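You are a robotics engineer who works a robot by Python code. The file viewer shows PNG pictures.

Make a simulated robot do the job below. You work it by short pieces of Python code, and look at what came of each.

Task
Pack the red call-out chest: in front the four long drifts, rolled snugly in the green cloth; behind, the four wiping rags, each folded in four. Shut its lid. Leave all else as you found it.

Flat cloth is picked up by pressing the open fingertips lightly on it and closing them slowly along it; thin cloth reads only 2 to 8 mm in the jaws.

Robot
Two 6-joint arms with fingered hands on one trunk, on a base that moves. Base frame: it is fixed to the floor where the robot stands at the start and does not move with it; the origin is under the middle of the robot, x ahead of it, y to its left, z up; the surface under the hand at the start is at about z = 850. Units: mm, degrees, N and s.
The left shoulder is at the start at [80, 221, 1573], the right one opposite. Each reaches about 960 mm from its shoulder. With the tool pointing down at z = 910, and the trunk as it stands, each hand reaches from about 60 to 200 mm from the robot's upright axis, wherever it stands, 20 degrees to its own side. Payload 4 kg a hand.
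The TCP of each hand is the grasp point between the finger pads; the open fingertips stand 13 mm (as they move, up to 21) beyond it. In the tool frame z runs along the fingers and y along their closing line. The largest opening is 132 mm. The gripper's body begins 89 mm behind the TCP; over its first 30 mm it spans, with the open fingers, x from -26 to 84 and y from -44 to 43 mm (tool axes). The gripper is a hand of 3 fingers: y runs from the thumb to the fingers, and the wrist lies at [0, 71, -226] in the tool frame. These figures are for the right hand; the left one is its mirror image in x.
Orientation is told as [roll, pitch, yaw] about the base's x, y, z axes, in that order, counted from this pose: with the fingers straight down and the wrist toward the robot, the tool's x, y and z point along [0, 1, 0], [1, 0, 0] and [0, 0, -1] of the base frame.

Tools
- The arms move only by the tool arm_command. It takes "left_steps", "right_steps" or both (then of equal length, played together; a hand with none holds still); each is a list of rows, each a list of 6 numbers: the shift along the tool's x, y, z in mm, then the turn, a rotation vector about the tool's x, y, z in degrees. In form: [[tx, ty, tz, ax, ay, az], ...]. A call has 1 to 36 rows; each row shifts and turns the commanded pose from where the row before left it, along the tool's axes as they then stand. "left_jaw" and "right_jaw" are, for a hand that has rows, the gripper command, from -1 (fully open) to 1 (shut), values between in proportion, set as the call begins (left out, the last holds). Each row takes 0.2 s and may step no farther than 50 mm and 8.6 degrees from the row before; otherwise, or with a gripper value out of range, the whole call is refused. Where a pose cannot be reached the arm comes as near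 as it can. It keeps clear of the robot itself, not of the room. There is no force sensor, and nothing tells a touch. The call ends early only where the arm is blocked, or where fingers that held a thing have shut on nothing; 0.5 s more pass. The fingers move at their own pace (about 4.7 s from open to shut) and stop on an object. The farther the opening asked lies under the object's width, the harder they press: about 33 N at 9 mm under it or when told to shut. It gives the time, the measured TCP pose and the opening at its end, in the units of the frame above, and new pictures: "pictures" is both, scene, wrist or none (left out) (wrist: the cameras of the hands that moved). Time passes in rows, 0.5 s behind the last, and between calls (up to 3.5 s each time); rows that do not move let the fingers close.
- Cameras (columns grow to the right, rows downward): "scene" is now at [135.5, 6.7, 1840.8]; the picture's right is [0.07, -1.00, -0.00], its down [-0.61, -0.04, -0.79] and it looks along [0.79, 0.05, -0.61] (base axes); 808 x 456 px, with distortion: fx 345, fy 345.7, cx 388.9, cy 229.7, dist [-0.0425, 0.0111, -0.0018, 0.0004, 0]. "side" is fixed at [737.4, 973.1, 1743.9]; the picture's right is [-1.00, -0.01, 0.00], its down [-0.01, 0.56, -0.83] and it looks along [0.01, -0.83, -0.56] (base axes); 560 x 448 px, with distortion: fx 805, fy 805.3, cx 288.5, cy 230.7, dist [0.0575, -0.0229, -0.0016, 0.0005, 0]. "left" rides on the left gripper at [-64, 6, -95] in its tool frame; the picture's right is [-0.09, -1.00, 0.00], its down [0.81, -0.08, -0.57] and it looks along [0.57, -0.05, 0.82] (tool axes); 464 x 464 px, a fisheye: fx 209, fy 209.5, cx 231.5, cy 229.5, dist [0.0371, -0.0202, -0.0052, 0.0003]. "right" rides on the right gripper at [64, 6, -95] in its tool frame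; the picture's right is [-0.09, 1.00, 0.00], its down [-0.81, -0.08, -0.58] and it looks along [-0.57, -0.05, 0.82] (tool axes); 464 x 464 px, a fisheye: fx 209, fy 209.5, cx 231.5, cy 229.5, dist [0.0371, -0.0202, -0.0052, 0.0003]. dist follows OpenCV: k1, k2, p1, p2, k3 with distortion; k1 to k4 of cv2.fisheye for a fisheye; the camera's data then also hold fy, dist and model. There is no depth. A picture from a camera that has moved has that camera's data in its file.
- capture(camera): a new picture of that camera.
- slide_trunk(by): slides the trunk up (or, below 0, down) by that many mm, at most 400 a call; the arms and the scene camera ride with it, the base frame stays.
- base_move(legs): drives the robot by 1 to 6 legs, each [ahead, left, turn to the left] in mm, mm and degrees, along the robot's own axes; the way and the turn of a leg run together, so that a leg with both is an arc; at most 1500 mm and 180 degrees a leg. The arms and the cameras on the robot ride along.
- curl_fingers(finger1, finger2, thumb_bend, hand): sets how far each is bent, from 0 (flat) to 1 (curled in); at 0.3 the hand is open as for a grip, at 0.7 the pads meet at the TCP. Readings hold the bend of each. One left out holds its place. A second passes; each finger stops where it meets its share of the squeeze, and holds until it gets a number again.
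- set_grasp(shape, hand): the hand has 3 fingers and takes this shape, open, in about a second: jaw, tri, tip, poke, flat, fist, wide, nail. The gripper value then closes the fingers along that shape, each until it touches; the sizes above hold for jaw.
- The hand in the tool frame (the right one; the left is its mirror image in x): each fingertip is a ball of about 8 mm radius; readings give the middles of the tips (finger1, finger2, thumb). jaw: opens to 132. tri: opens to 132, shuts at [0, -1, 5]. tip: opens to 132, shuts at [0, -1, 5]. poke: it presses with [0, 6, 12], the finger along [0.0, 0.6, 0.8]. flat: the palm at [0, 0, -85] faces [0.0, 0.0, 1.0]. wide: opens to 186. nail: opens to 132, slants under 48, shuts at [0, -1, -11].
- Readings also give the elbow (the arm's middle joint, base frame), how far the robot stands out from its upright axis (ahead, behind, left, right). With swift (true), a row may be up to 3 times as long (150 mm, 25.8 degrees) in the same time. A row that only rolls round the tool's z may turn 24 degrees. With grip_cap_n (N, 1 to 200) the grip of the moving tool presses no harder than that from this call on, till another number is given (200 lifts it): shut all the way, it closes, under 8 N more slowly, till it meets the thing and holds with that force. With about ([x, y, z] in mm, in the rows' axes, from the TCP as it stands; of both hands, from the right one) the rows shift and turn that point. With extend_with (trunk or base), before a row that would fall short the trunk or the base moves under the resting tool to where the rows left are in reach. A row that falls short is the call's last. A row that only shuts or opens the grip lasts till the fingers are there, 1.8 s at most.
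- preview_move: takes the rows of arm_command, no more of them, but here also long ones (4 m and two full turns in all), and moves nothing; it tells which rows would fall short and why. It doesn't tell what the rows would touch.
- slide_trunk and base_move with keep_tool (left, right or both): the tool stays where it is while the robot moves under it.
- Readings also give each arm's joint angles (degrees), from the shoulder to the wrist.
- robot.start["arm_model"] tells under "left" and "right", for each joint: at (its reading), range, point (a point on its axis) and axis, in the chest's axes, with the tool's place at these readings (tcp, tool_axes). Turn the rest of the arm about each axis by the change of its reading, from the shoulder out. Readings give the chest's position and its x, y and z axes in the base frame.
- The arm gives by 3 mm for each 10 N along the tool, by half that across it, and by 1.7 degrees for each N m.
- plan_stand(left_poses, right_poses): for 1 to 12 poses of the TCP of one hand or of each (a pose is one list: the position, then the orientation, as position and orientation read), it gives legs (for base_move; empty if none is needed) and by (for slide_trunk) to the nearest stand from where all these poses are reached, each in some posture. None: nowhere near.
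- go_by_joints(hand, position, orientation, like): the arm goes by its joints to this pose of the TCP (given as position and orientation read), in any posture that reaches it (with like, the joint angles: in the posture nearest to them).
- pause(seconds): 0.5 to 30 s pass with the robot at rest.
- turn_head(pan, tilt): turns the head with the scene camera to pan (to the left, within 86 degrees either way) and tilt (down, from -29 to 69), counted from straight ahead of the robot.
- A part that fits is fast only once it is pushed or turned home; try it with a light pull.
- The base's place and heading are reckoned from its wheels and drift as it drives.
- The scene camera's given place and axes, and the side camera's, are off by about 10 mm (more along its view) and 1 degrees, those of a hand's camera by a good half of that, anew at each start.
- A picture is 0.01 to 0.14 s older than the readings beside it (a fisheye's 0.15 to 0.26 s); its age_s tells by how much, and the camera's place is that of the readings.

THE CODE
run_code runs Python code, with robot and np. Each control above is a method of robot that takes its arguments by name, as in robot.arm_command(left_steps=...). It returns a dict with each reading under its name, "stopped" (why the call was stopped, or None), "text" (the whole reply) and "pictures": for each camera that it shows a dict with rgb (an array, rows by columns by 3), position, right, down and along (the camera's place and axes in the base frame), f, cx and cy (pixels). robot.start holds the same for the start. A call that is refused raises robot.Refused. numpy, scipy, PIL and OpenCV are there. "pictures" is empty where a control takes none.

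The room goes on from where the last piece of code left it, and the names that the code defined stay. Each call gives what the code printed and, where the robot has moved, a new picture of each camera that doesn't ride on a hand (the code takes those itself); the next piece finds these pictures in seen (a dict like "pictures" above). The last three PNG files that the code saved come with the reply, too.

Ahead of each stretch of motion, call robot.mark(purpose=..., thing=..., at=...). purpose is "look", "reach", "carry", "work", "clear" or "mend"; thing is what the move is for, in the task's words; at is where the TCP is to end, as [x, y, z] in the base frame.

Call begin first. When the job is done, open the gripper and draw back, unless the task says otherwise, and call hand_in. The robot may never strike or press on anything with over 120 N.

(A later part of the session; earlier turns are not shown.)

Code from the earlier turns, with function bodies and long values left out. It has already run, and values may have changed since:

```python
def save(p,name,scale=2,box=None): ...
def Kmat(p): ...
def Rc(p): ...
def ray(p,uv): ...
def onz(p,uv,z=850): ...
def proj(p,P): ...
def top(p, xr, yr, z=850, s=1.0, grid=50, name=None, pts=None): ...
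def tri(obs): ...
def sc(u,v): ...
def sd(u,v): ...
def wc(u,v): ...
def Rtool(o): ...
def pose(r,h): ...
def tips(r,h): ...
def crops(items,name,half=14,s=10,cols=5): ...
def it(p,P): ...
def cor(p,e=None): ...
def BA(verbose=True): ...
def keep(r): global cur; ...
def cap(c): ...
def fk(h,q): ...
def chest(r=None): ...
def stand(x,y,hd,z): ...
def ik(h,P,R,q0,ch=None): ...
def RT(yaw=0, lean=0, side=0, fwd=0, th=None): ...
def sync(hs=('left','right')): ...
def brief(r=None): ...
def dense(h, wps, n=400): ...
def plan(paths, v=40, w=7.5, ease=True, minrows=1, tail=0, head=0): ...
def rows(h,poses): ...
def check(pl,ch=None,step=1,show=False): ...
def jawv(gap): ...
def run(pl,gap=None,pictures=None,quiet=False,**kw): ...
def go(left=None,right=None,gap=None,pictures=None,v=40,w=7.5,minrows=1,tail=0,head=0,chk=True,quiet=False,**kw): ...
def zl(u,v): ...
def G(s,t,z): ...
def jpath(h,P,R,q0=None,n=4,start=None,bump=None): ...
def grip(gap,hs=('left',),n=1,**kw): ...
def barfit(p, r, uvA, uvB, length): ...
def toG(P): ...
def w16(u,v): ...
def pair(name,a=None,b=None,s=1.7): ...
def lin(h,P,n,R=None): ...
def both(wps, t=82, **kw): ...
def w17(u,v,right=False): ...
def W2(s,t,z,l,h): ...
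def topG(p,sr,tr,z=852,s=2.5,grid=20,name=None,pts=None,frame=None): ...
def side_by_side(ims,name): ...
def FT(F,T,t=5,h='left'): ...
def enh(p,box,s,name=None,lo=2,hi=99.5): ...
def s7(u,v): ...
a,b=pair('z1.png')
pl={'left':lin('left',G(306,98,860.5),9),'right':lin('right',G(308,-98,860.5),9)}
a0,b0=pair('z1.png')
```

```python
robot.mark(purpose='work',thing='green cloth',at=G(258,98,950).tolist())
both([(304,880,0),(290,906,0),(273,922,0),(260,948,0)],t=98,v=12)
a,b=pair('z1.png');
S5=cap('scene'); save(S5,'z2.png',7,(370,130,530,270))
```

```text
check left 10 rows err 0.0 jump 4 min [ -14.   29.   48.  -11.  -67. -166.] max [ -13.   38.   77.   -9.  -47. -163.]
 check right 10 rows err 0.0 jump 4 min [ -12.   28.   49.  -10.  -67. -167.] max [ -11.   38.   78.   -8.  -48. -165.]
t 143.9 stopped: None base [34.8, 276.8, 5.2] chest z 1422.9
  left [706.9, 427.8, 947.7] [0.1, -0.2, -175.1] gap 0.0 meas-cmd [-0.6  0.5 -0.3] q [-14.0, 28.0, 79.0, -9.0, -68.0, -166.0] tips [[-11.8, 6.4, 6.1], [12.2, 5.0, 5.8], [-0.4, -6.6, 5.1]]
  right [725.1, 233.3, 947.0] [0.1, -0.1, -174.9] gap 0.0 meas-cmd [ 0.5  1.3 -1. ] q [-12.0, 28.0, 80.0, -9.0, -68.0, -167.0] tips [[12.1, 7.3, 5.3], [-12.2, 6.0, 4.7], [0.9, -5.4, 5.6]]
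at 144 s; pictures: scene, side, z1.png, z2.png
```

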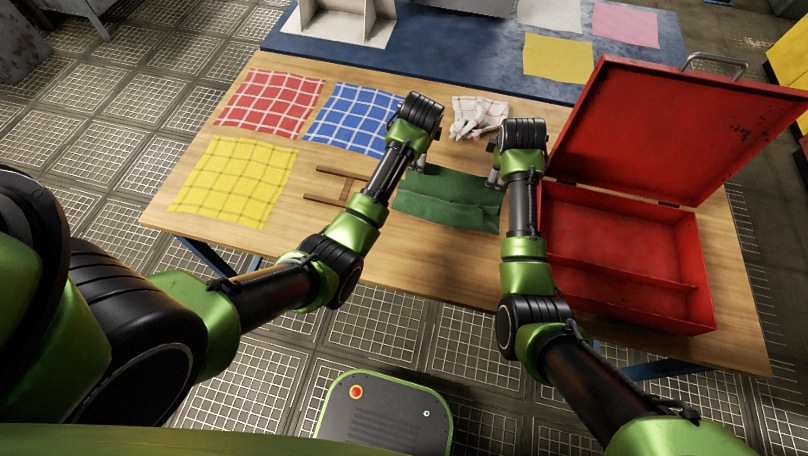

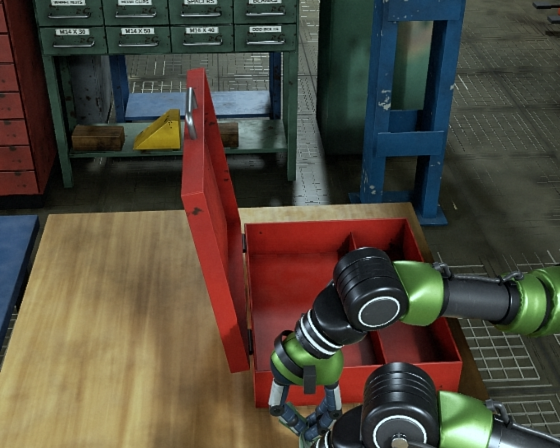

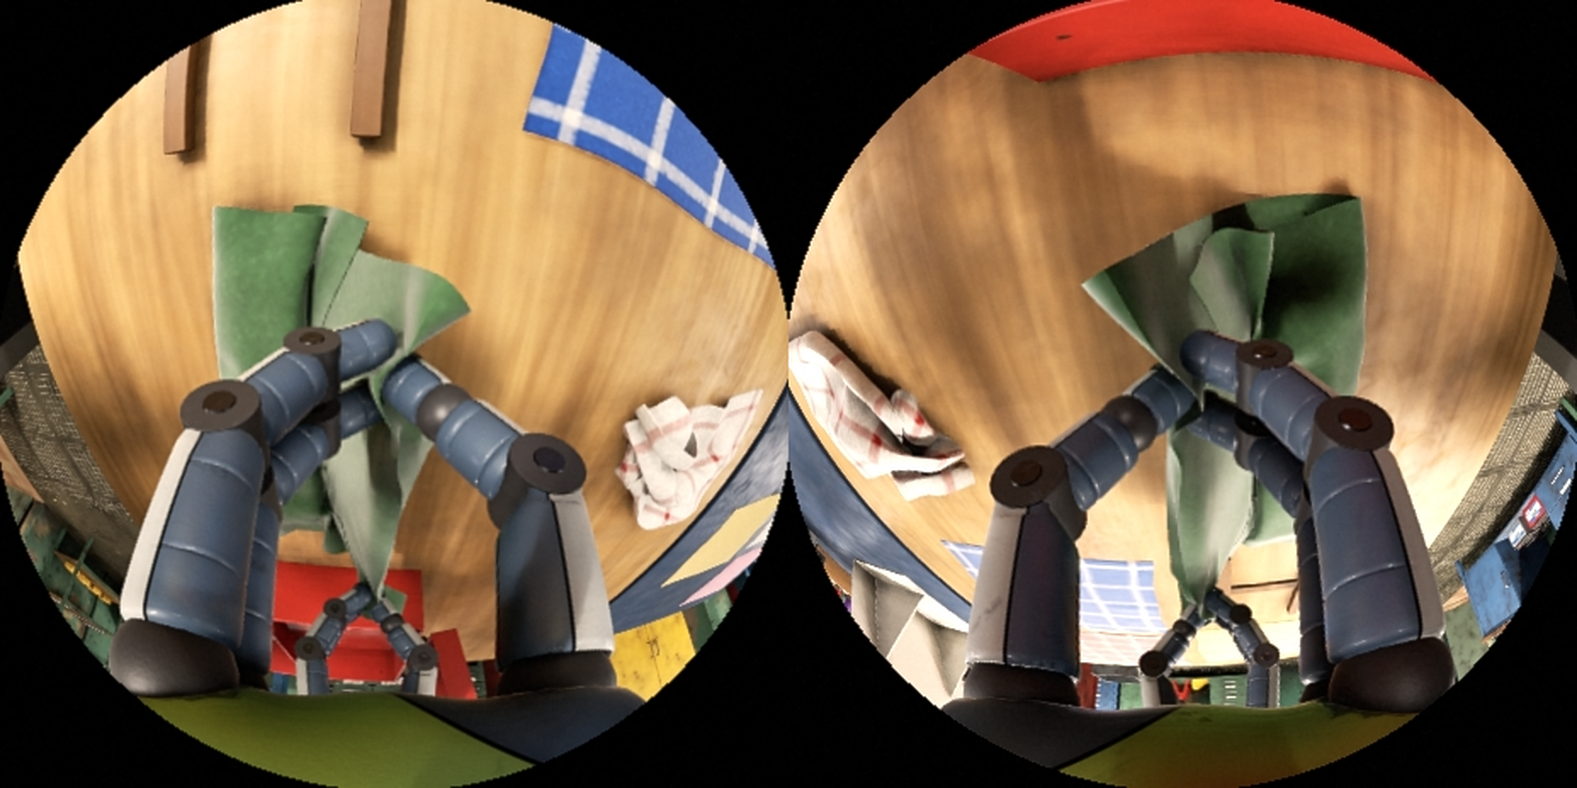

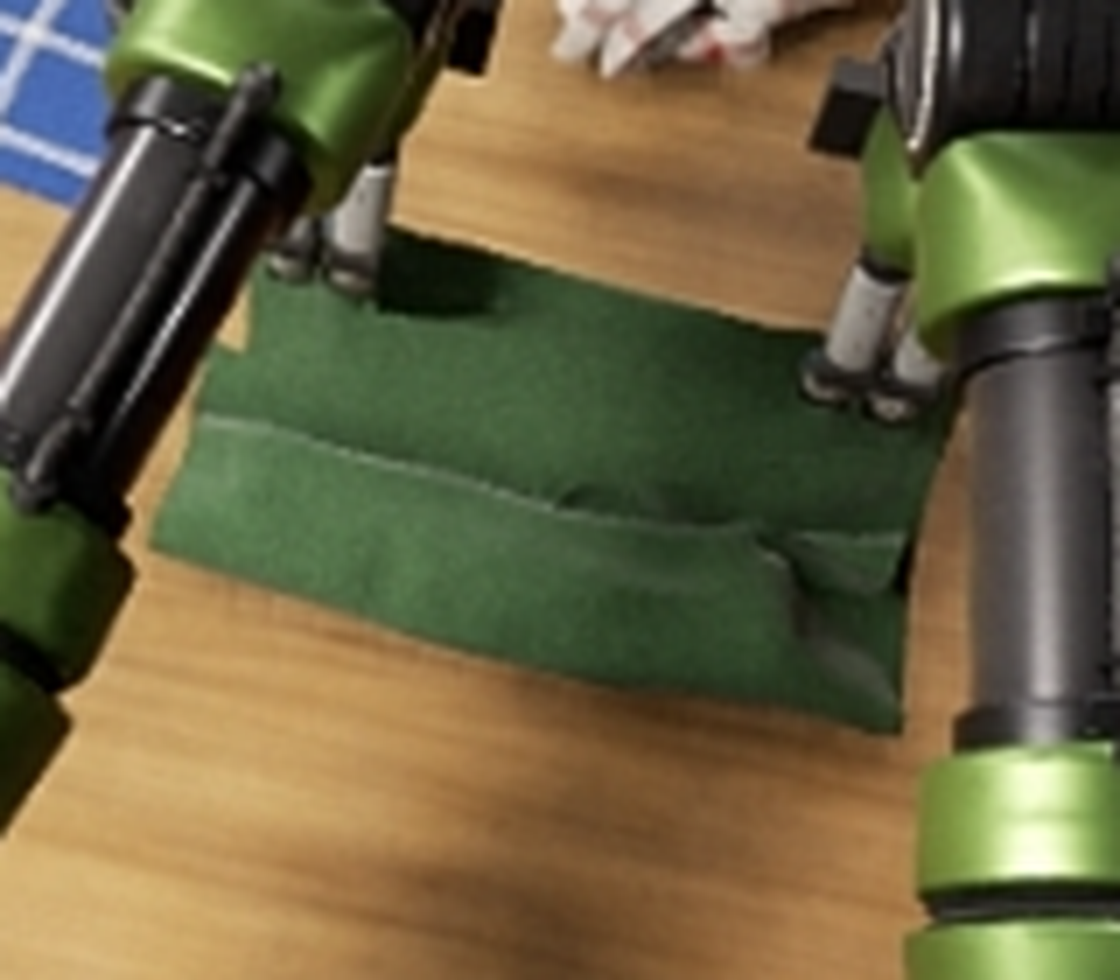

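```python
both([(250,983,0)],t=98,v=8)
a,b=pair('z1.png');
S5=cap('scene'); save(S5,'z2.png',7,(370,130,530,270))
side_by_side([topG(a,(120,320),(-40,180),860,3),topG(b,(120,320),(-180,40),860,3)],'z3.png')
```

```text
check left 6 rows err 0.0 jump 1 min [ -14.   28.   78.   -9.  -74. -167.] max [ -14.   29.   84.   -9.  -68. -166.]
 check right 6 rows err 0.0 jump 1 min [ -12.   28.   80.   -8.  -74. -168.] max [ -12.   28.   85.   -8.  -68. -167.]
t 145.6 stopped: None base [34.8, 276.8, 5.2] chest z 1422.9
  left [696.8, 426.5, 982.5] [0.1, -0.1, -175.1] gap 0.0 meas-cmd [-0.7  0.1 -0.5] q [-14.0, 28.0, 86.0, -9.0, -74.0, -167.0] tips [[-11.8, 6.4, 6.1], [12.2, 5.0, 5.8], [-0.4, -6.6, 5.1]]
  right [714.7, 232.8, 981.6] [0.2, -0.1, -174.9] gap 0.0 meas-cmd [ 0.1  1.6 -1.4] q [-13.0, 27.0, 86.0, -8.0, -74.0, -168.0] tips [[12.1, 7.3, 5.3], [-12.2, 6.0, 4.7], [0.9, -5.4, 5.6]]
at 146 s; pictures: scene, side, z1.png, z2.png, z3.png
```

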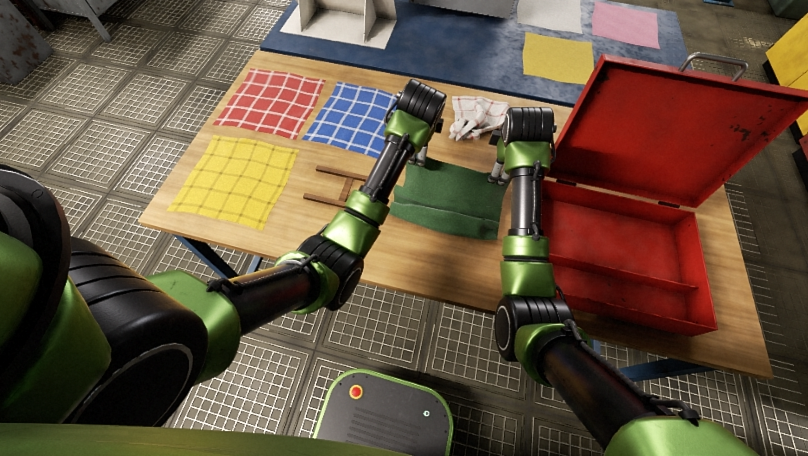

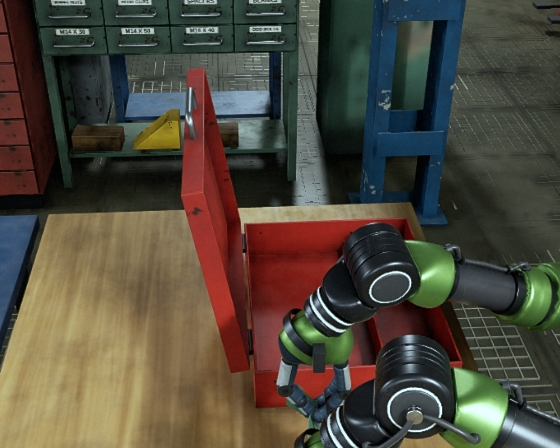

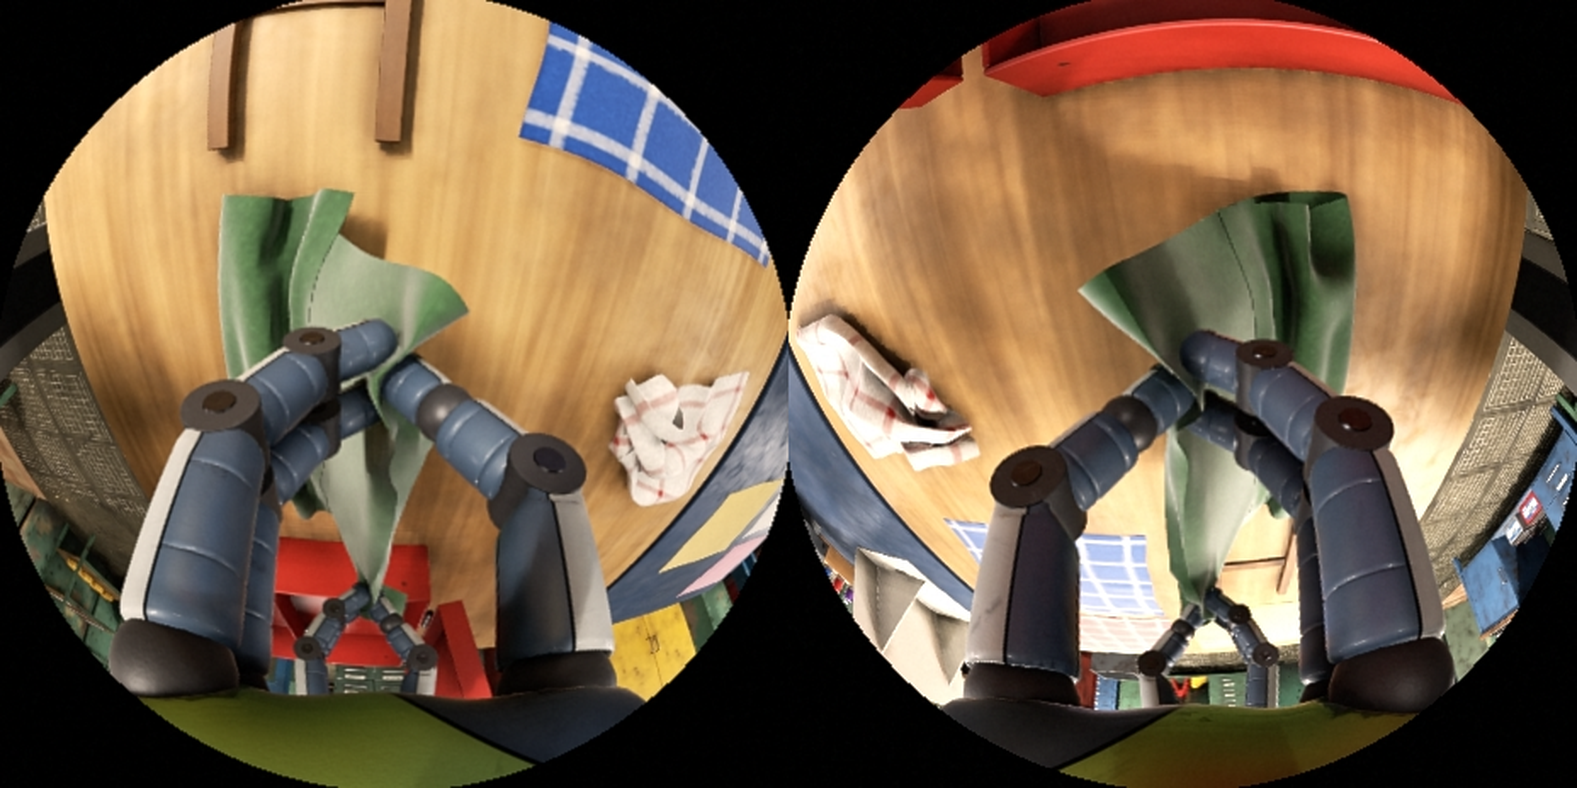

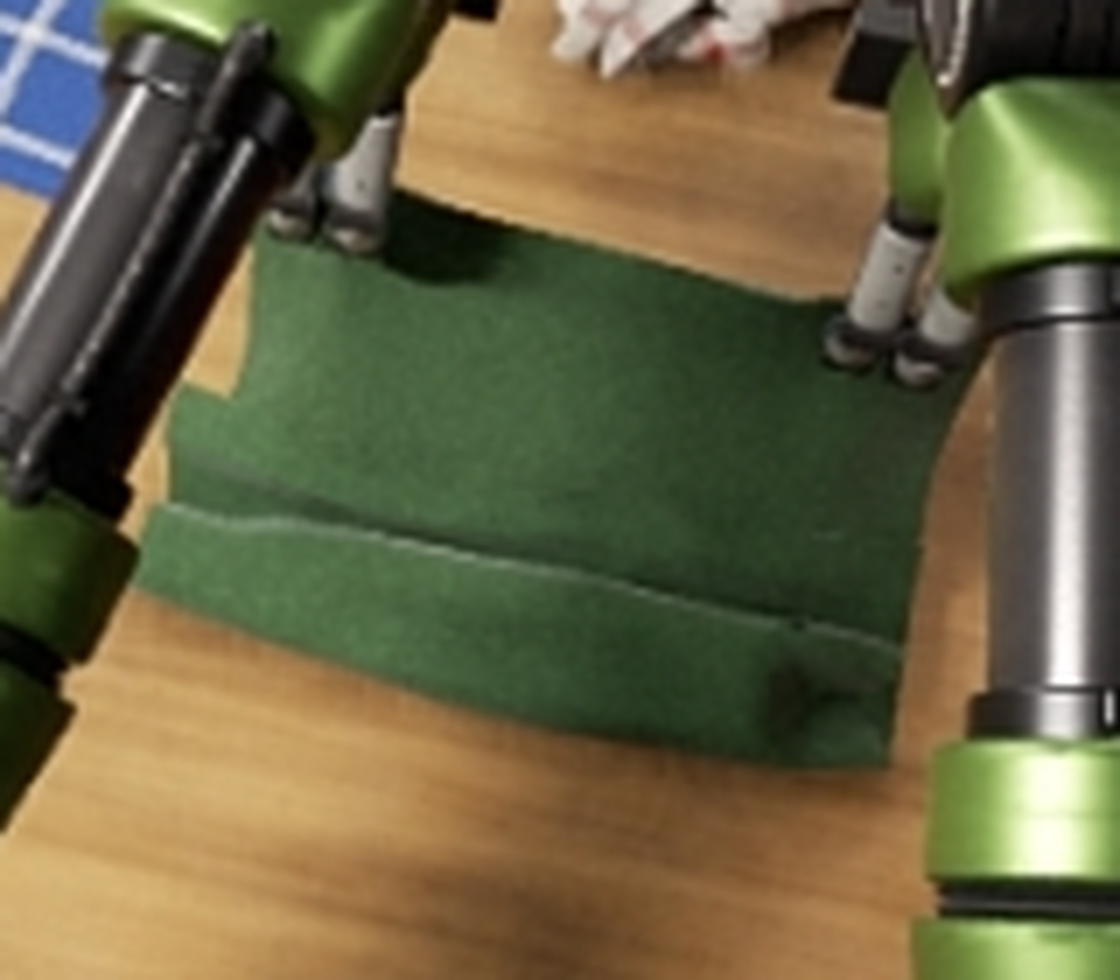

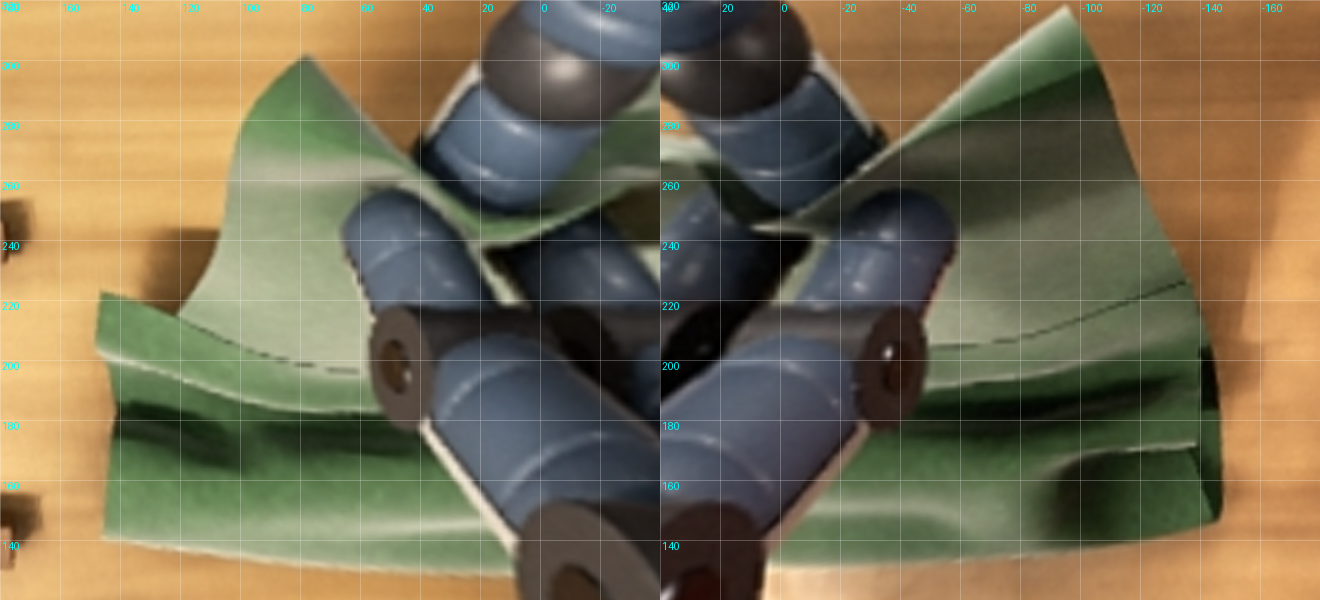

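```python
both([(236,1014,0)],t=98,v=8)
a,b=pair('z1.png');
S5=cap('scene'); save(S5,'z2.png',7,(370,130,530,270))
side_by_side([topG(a,(70,280),(-40,180),860,3),topG(b,(70,280),(-180,40),860,3)],'z3.png')
```

```text
check left 6 rows err 0.0 jump 1 min [ -14.   28.   85.   -9.  -79. -167.] max [ -14.   28.   90.   -9.  -74. -167.]
 check right 6 rows err 0.0 jump 1 min [ -13.   27.   86.   -8.  -80. -169.] max [ -12.   28.   91.   -8.  -75. -168.]
t 147.1 stopped: None base [34.8, 276.8, 5.2] chest z 1422.9
  left [683.3, 425.1, 1013.2] [0.1, -0.1, -175.1] gap 0.0 meas-cmd [-0.3 -0.1 -0.8] q [-14.0, 28.0, 92.0, -9.0, -80.0, -167.0] tips [[-11.8, 6.4, 6.1], [12.2, 5.0, 5.8], [-0.4, -6.6, 5.1]]
  right [701.0, 231.1, 1012.4] [0.1, -0.1, -174.9] gap 0.0 meas-cmd [ 0.4  1.2 -1.6] q [-13.0, 27.0, 92.0, -8.0, -80.0, -169.0] tips [[12.1, 7.3, 5.3], [-12.2, 6.0, 4.7], [0.9, -5.4, 5.6]]
at 147 s; pictures: scene, side, z1.png, z2.png, z3.png
```

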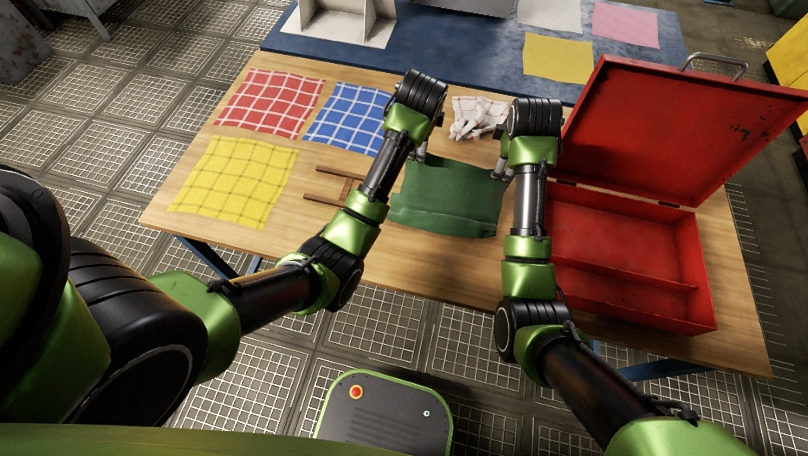

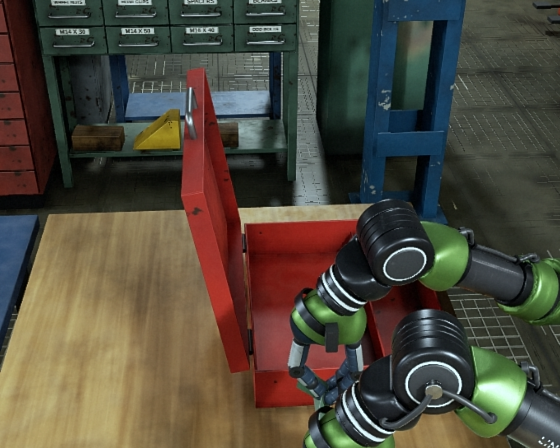

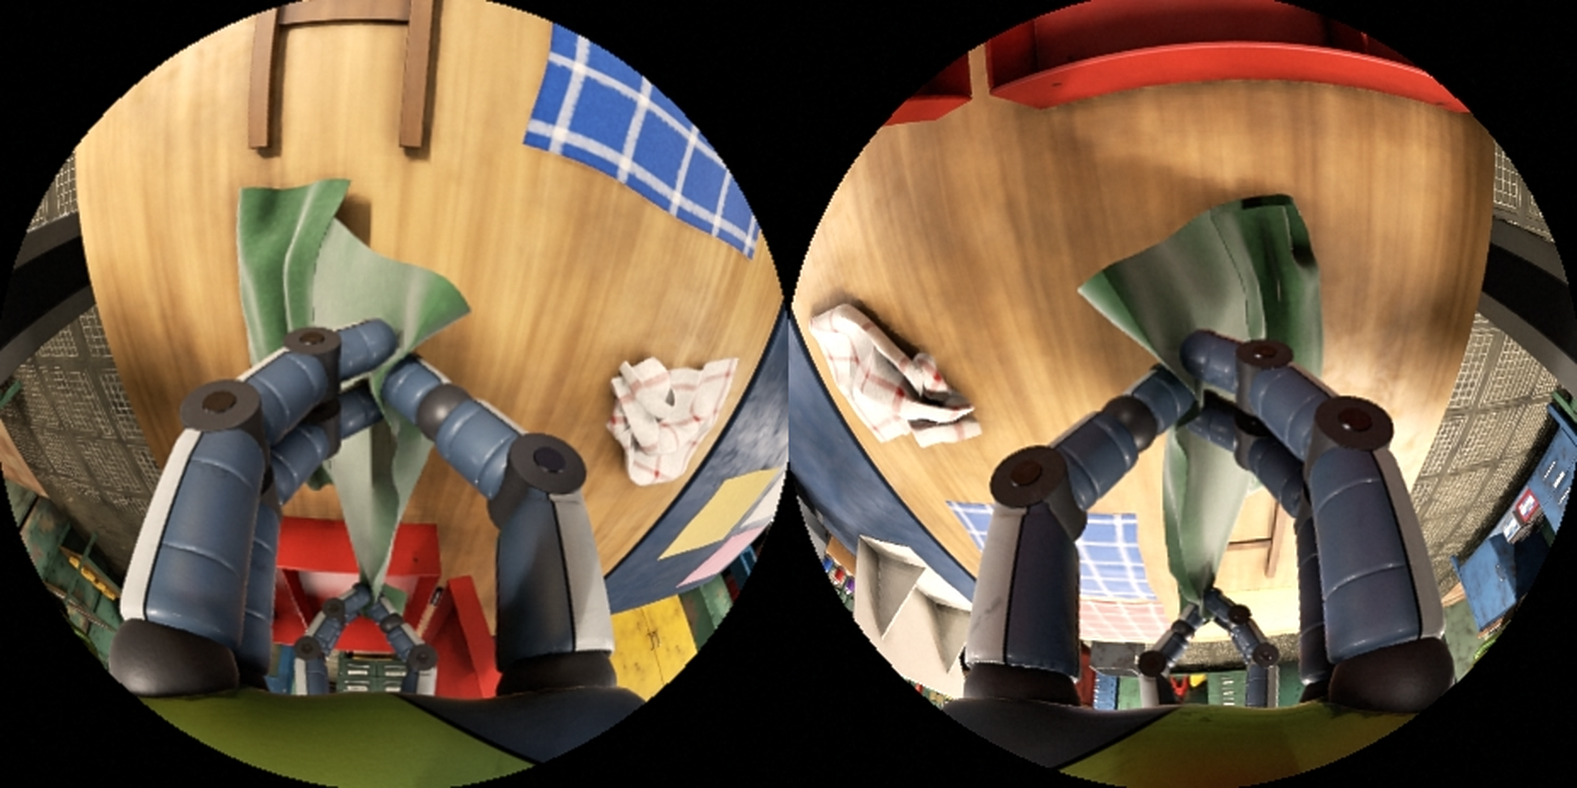

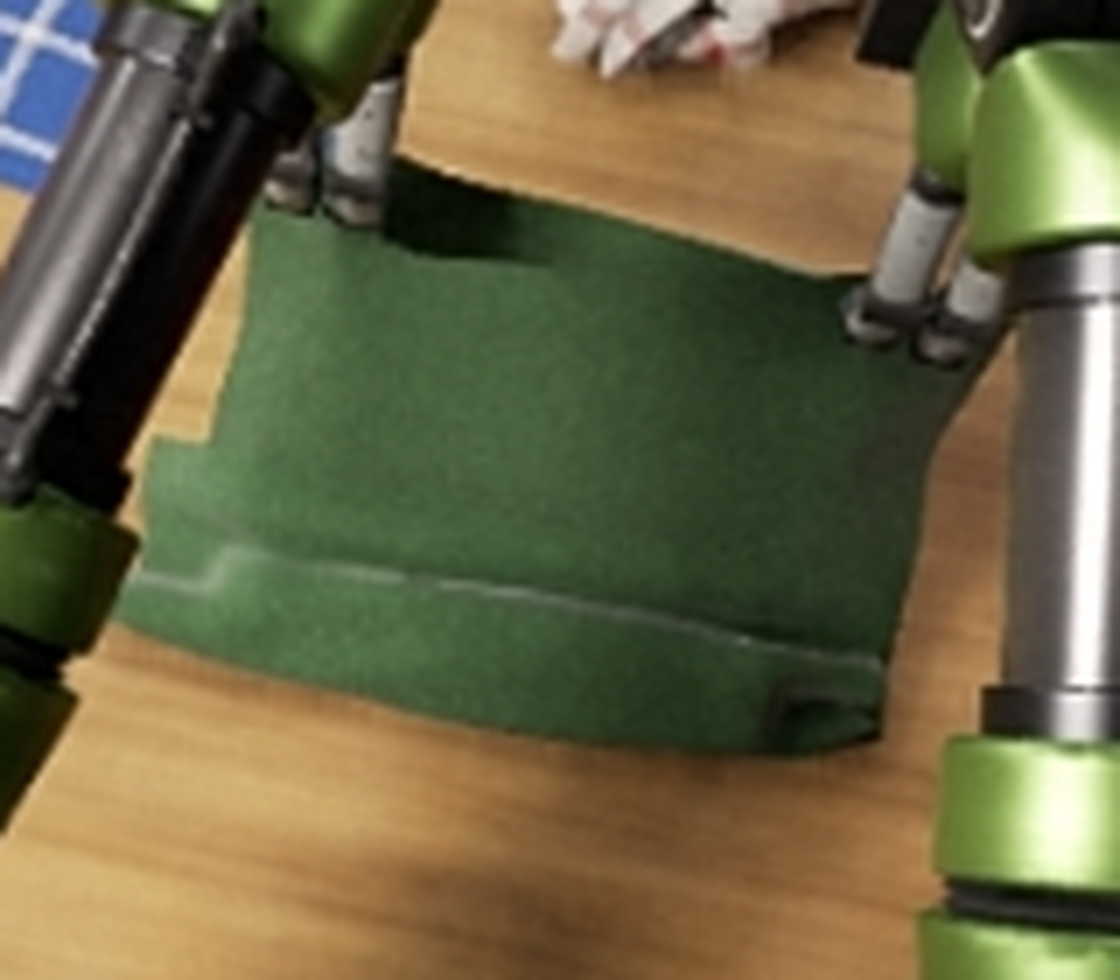

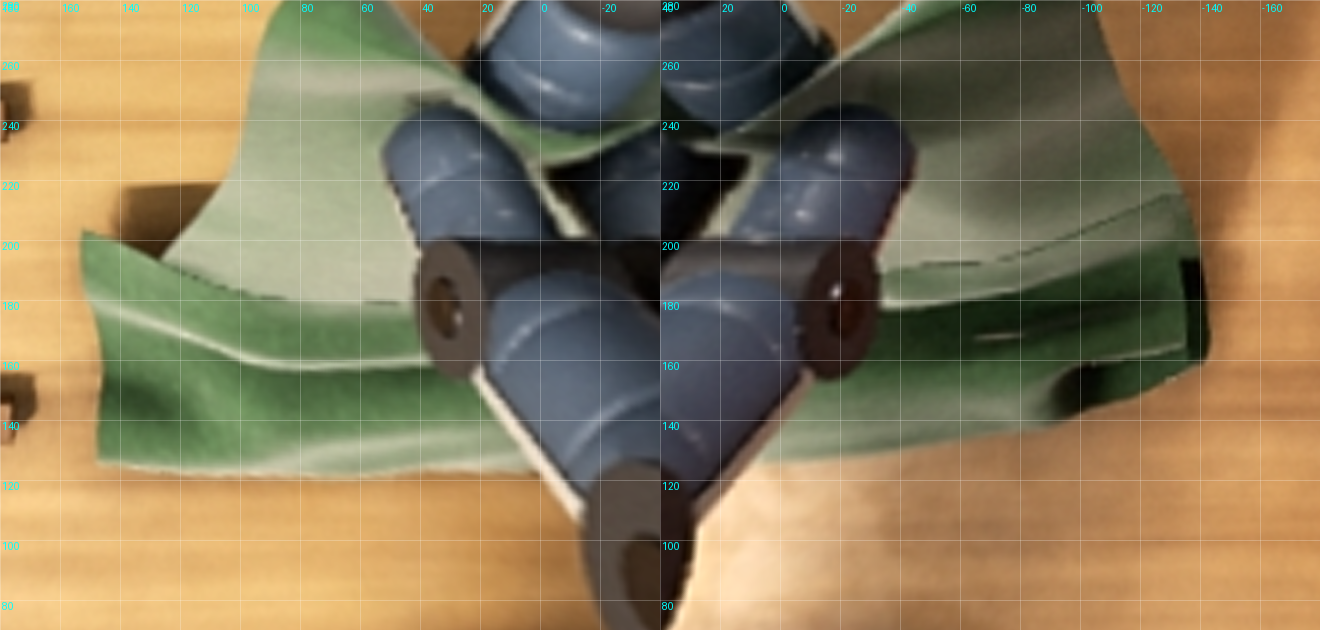

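```python
both([(246,990,0),(258,972,0)],t=98,v=6)
a,b=pair('z1.png');
S5=cap('scene'); save(S5,'z2.png',7,(370,130,530,270))
side_by_side([topG(a,(70,280),(-40,180),860,3),topG(b,(70,280),(-180,40),860,3)],'z3.png')
```

```text
check left 9 rows err 0.0 jump 2 min [ -14.   28.   81.   -9.  -79. -167.] max [ -14.   29.   90.   -9.  -71. -166.]
 check right 9 rows err 0.0 jump 1 min [ -13.   27.   82.   -8.  -79. -169.] max [ -12.   29.   91.   -8.  -72. -168.]
t 149.6 stopped: None base [34.8, 276.8, 5.2] chest z 1422.9
  left [705.2, 427.6, 972.3] [0.1, -0.2, -175.0] gap 0.0 meas-cmd [-0.3  0.5  0.3] q [-14.0, 29.0, 83.0, -9.0, -72.0, -167.0] tips [[-11.8, 6.4, 6.1], [12.2, 5.0, 5.8], [-0.4, -6.6, 5.1]]
  right [722.6, 233.0, 971.1] [0.2, -0.2, -174.9] gap 0.0 meas-cmd [ 0.   1.1 -0.9] q [-12.0, 28.0, 83.0, -8.0, -72.0, -168.0] tips [[12.1, 7.3, 5.3], [-12.2, 6.0, 4.7], [0.9, -5.4, 5.6]]
at 150 s; pictures: scene, side, z1.png, z2.png, z3.png
```

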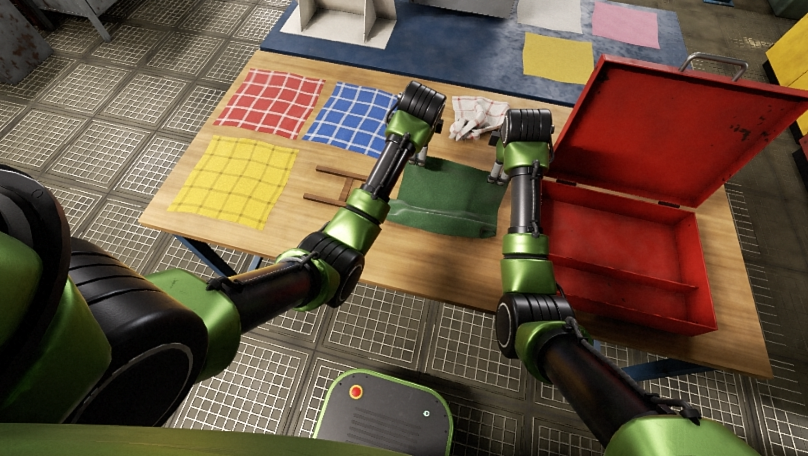

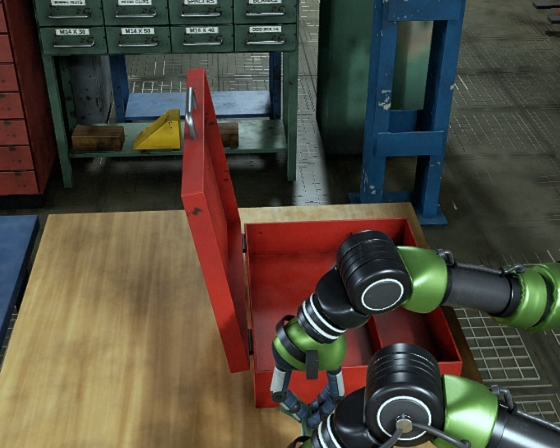

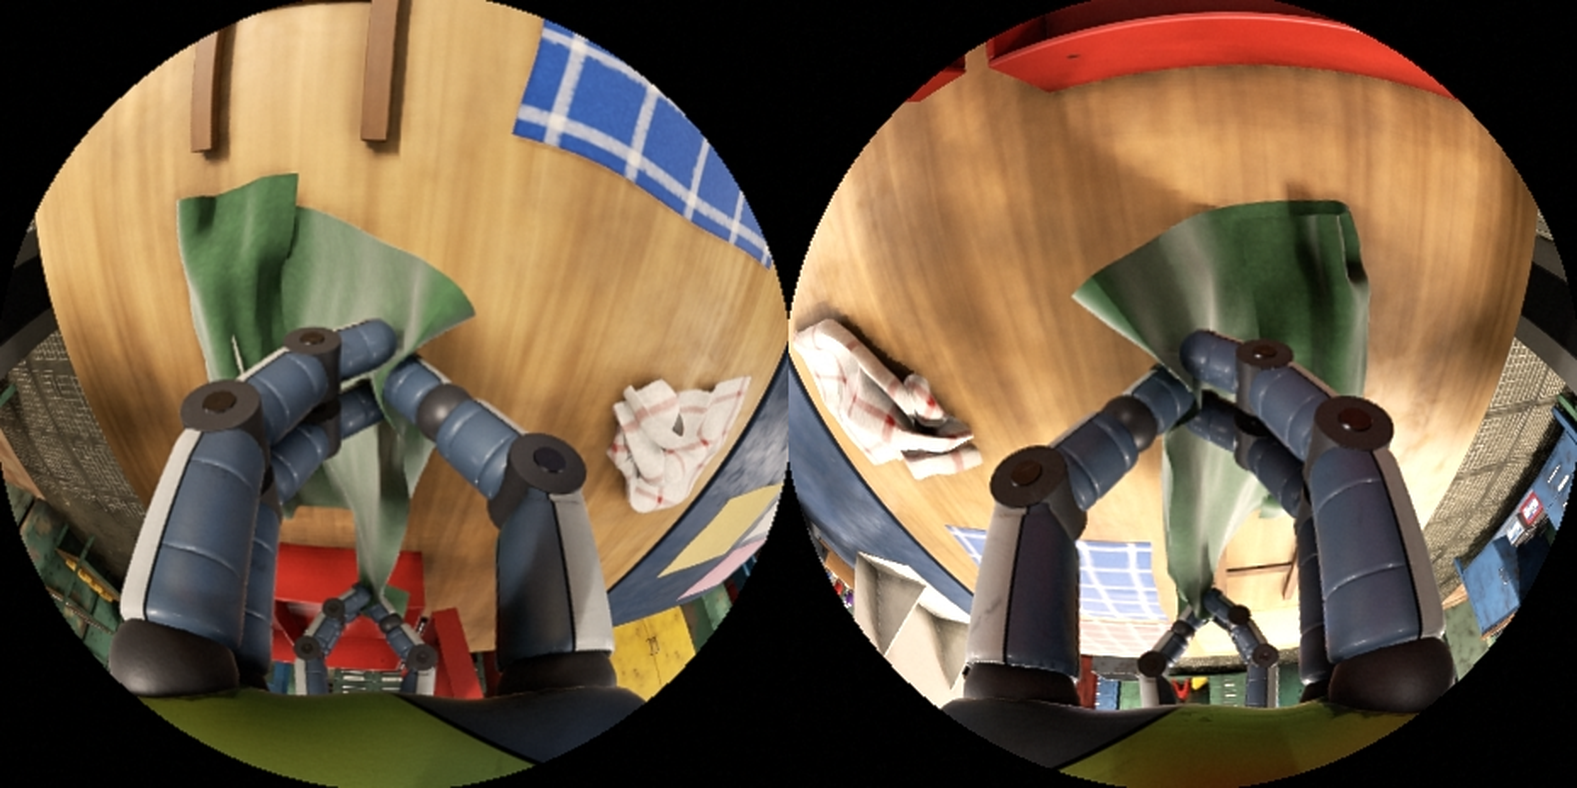

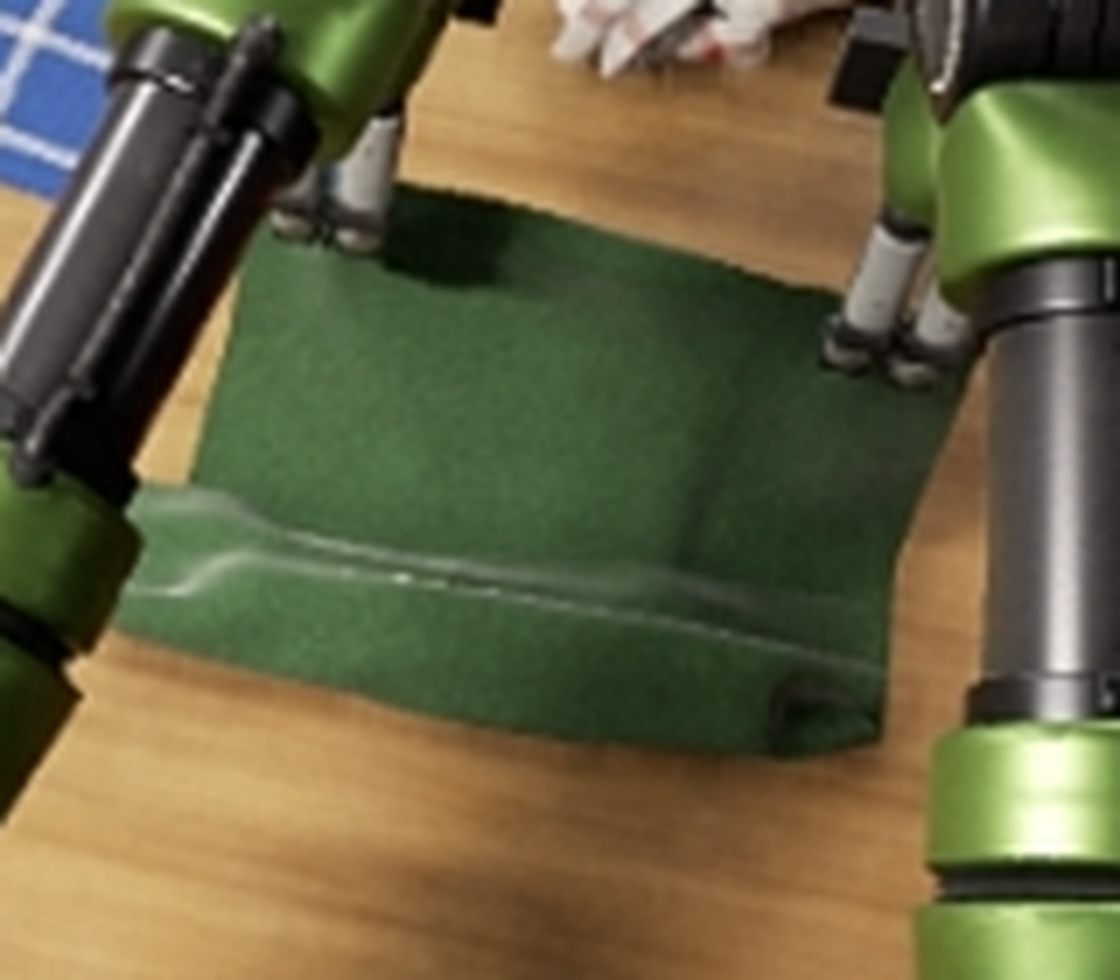

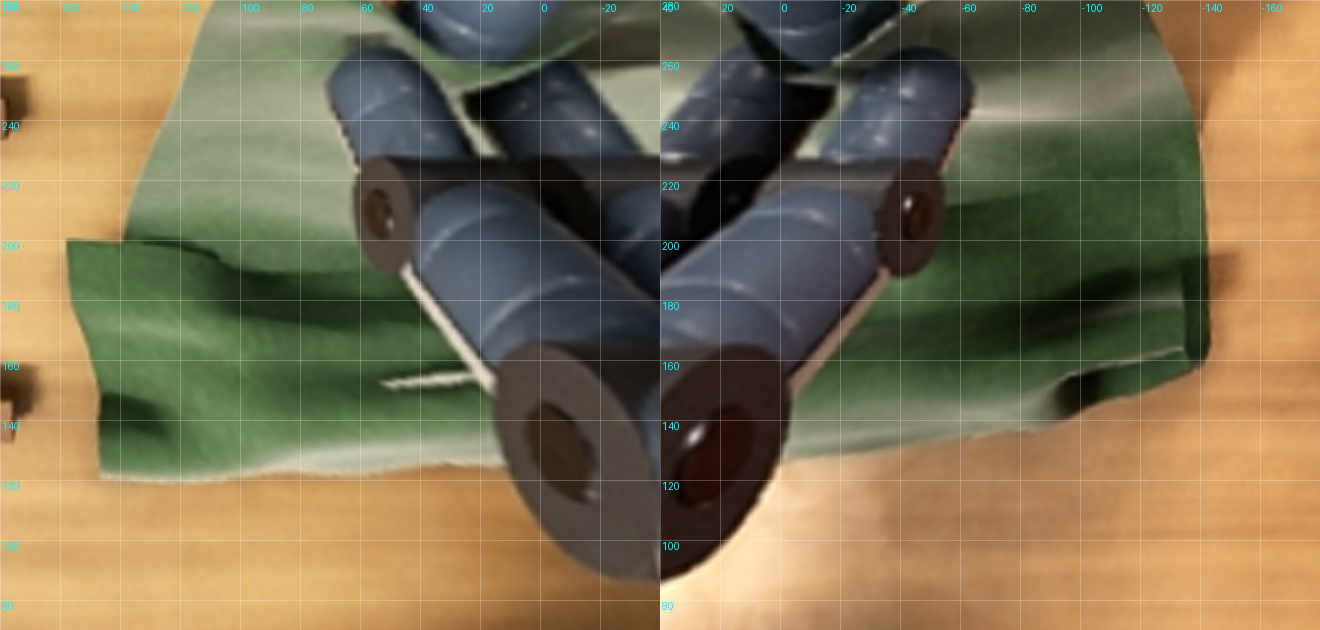

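```python
robot.mark(purpose='work',thing='green cloth',at=G(52,98,870).tolist())
def both2(wps,t=98,ds=0,**kw):
    return go(left=[W2(s,t,z,l,'left') for s,z,l in wps],right=[W2(s+ds,-t,z,l,'right') for s,z,l in wps],**kw)
both2([(225,1000,0),(180,1010,0),(125,1000,3),(78,965,6),(50,915,10)],ds=8,v=20)
a,b=pair('z1.png');
S5=cap('scene'); save(S5,'z2.png',7,(350,160,510,300))
side_by_side([topG(a,(20,230),(-40,180),860,3),topG(b,(20,230),(-180,40),860,3)],'z3.png')
```

```text
check left 15 rows err 0.0 jump 5 min [ -24.   -9.   83.  -21.  -84. -167.] max [ -14.   29.  119.   -9.  -64. -154.]
 check right 15 rows err 0.0 jump 4 min [ -21.   -9.   84.  -18.  -83. -168.] max [ -12.   28.  119.   -8.  -63. -157.]
t 153.1 stopped: None base [34.8, 276.8, 5.2] chest z 1422.9
  left [498.6, 409.4, 915.1] [0.2, 10.1, -175.0] gap 0.0 meas-cmd [0.3 0.4 0.1] q [-24.0, -9.0, 119.0, -20.0, -64.0, -154.0] tips [[-11.8, 6.4, 6.1], [12.2, 5.0, 5.8], [-0.4, -6.6, 5.1]]
  right [524.4, 215.8, 913.5] [0.1, 10.1, -175.0] gap 0.0 meas-cmd [ 1.1  1.4 -1.5] q [-22.0, -9.0, 118.0, -19.0, -62.0, -157.0] tips [[12.1, 7.3, 5.3], [-12.2, 6.0, 4.7], [0.9, -5.4, 5.6]]
at 153 s; pictures: scene, side, z1.png, z2.png, z3.png
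```

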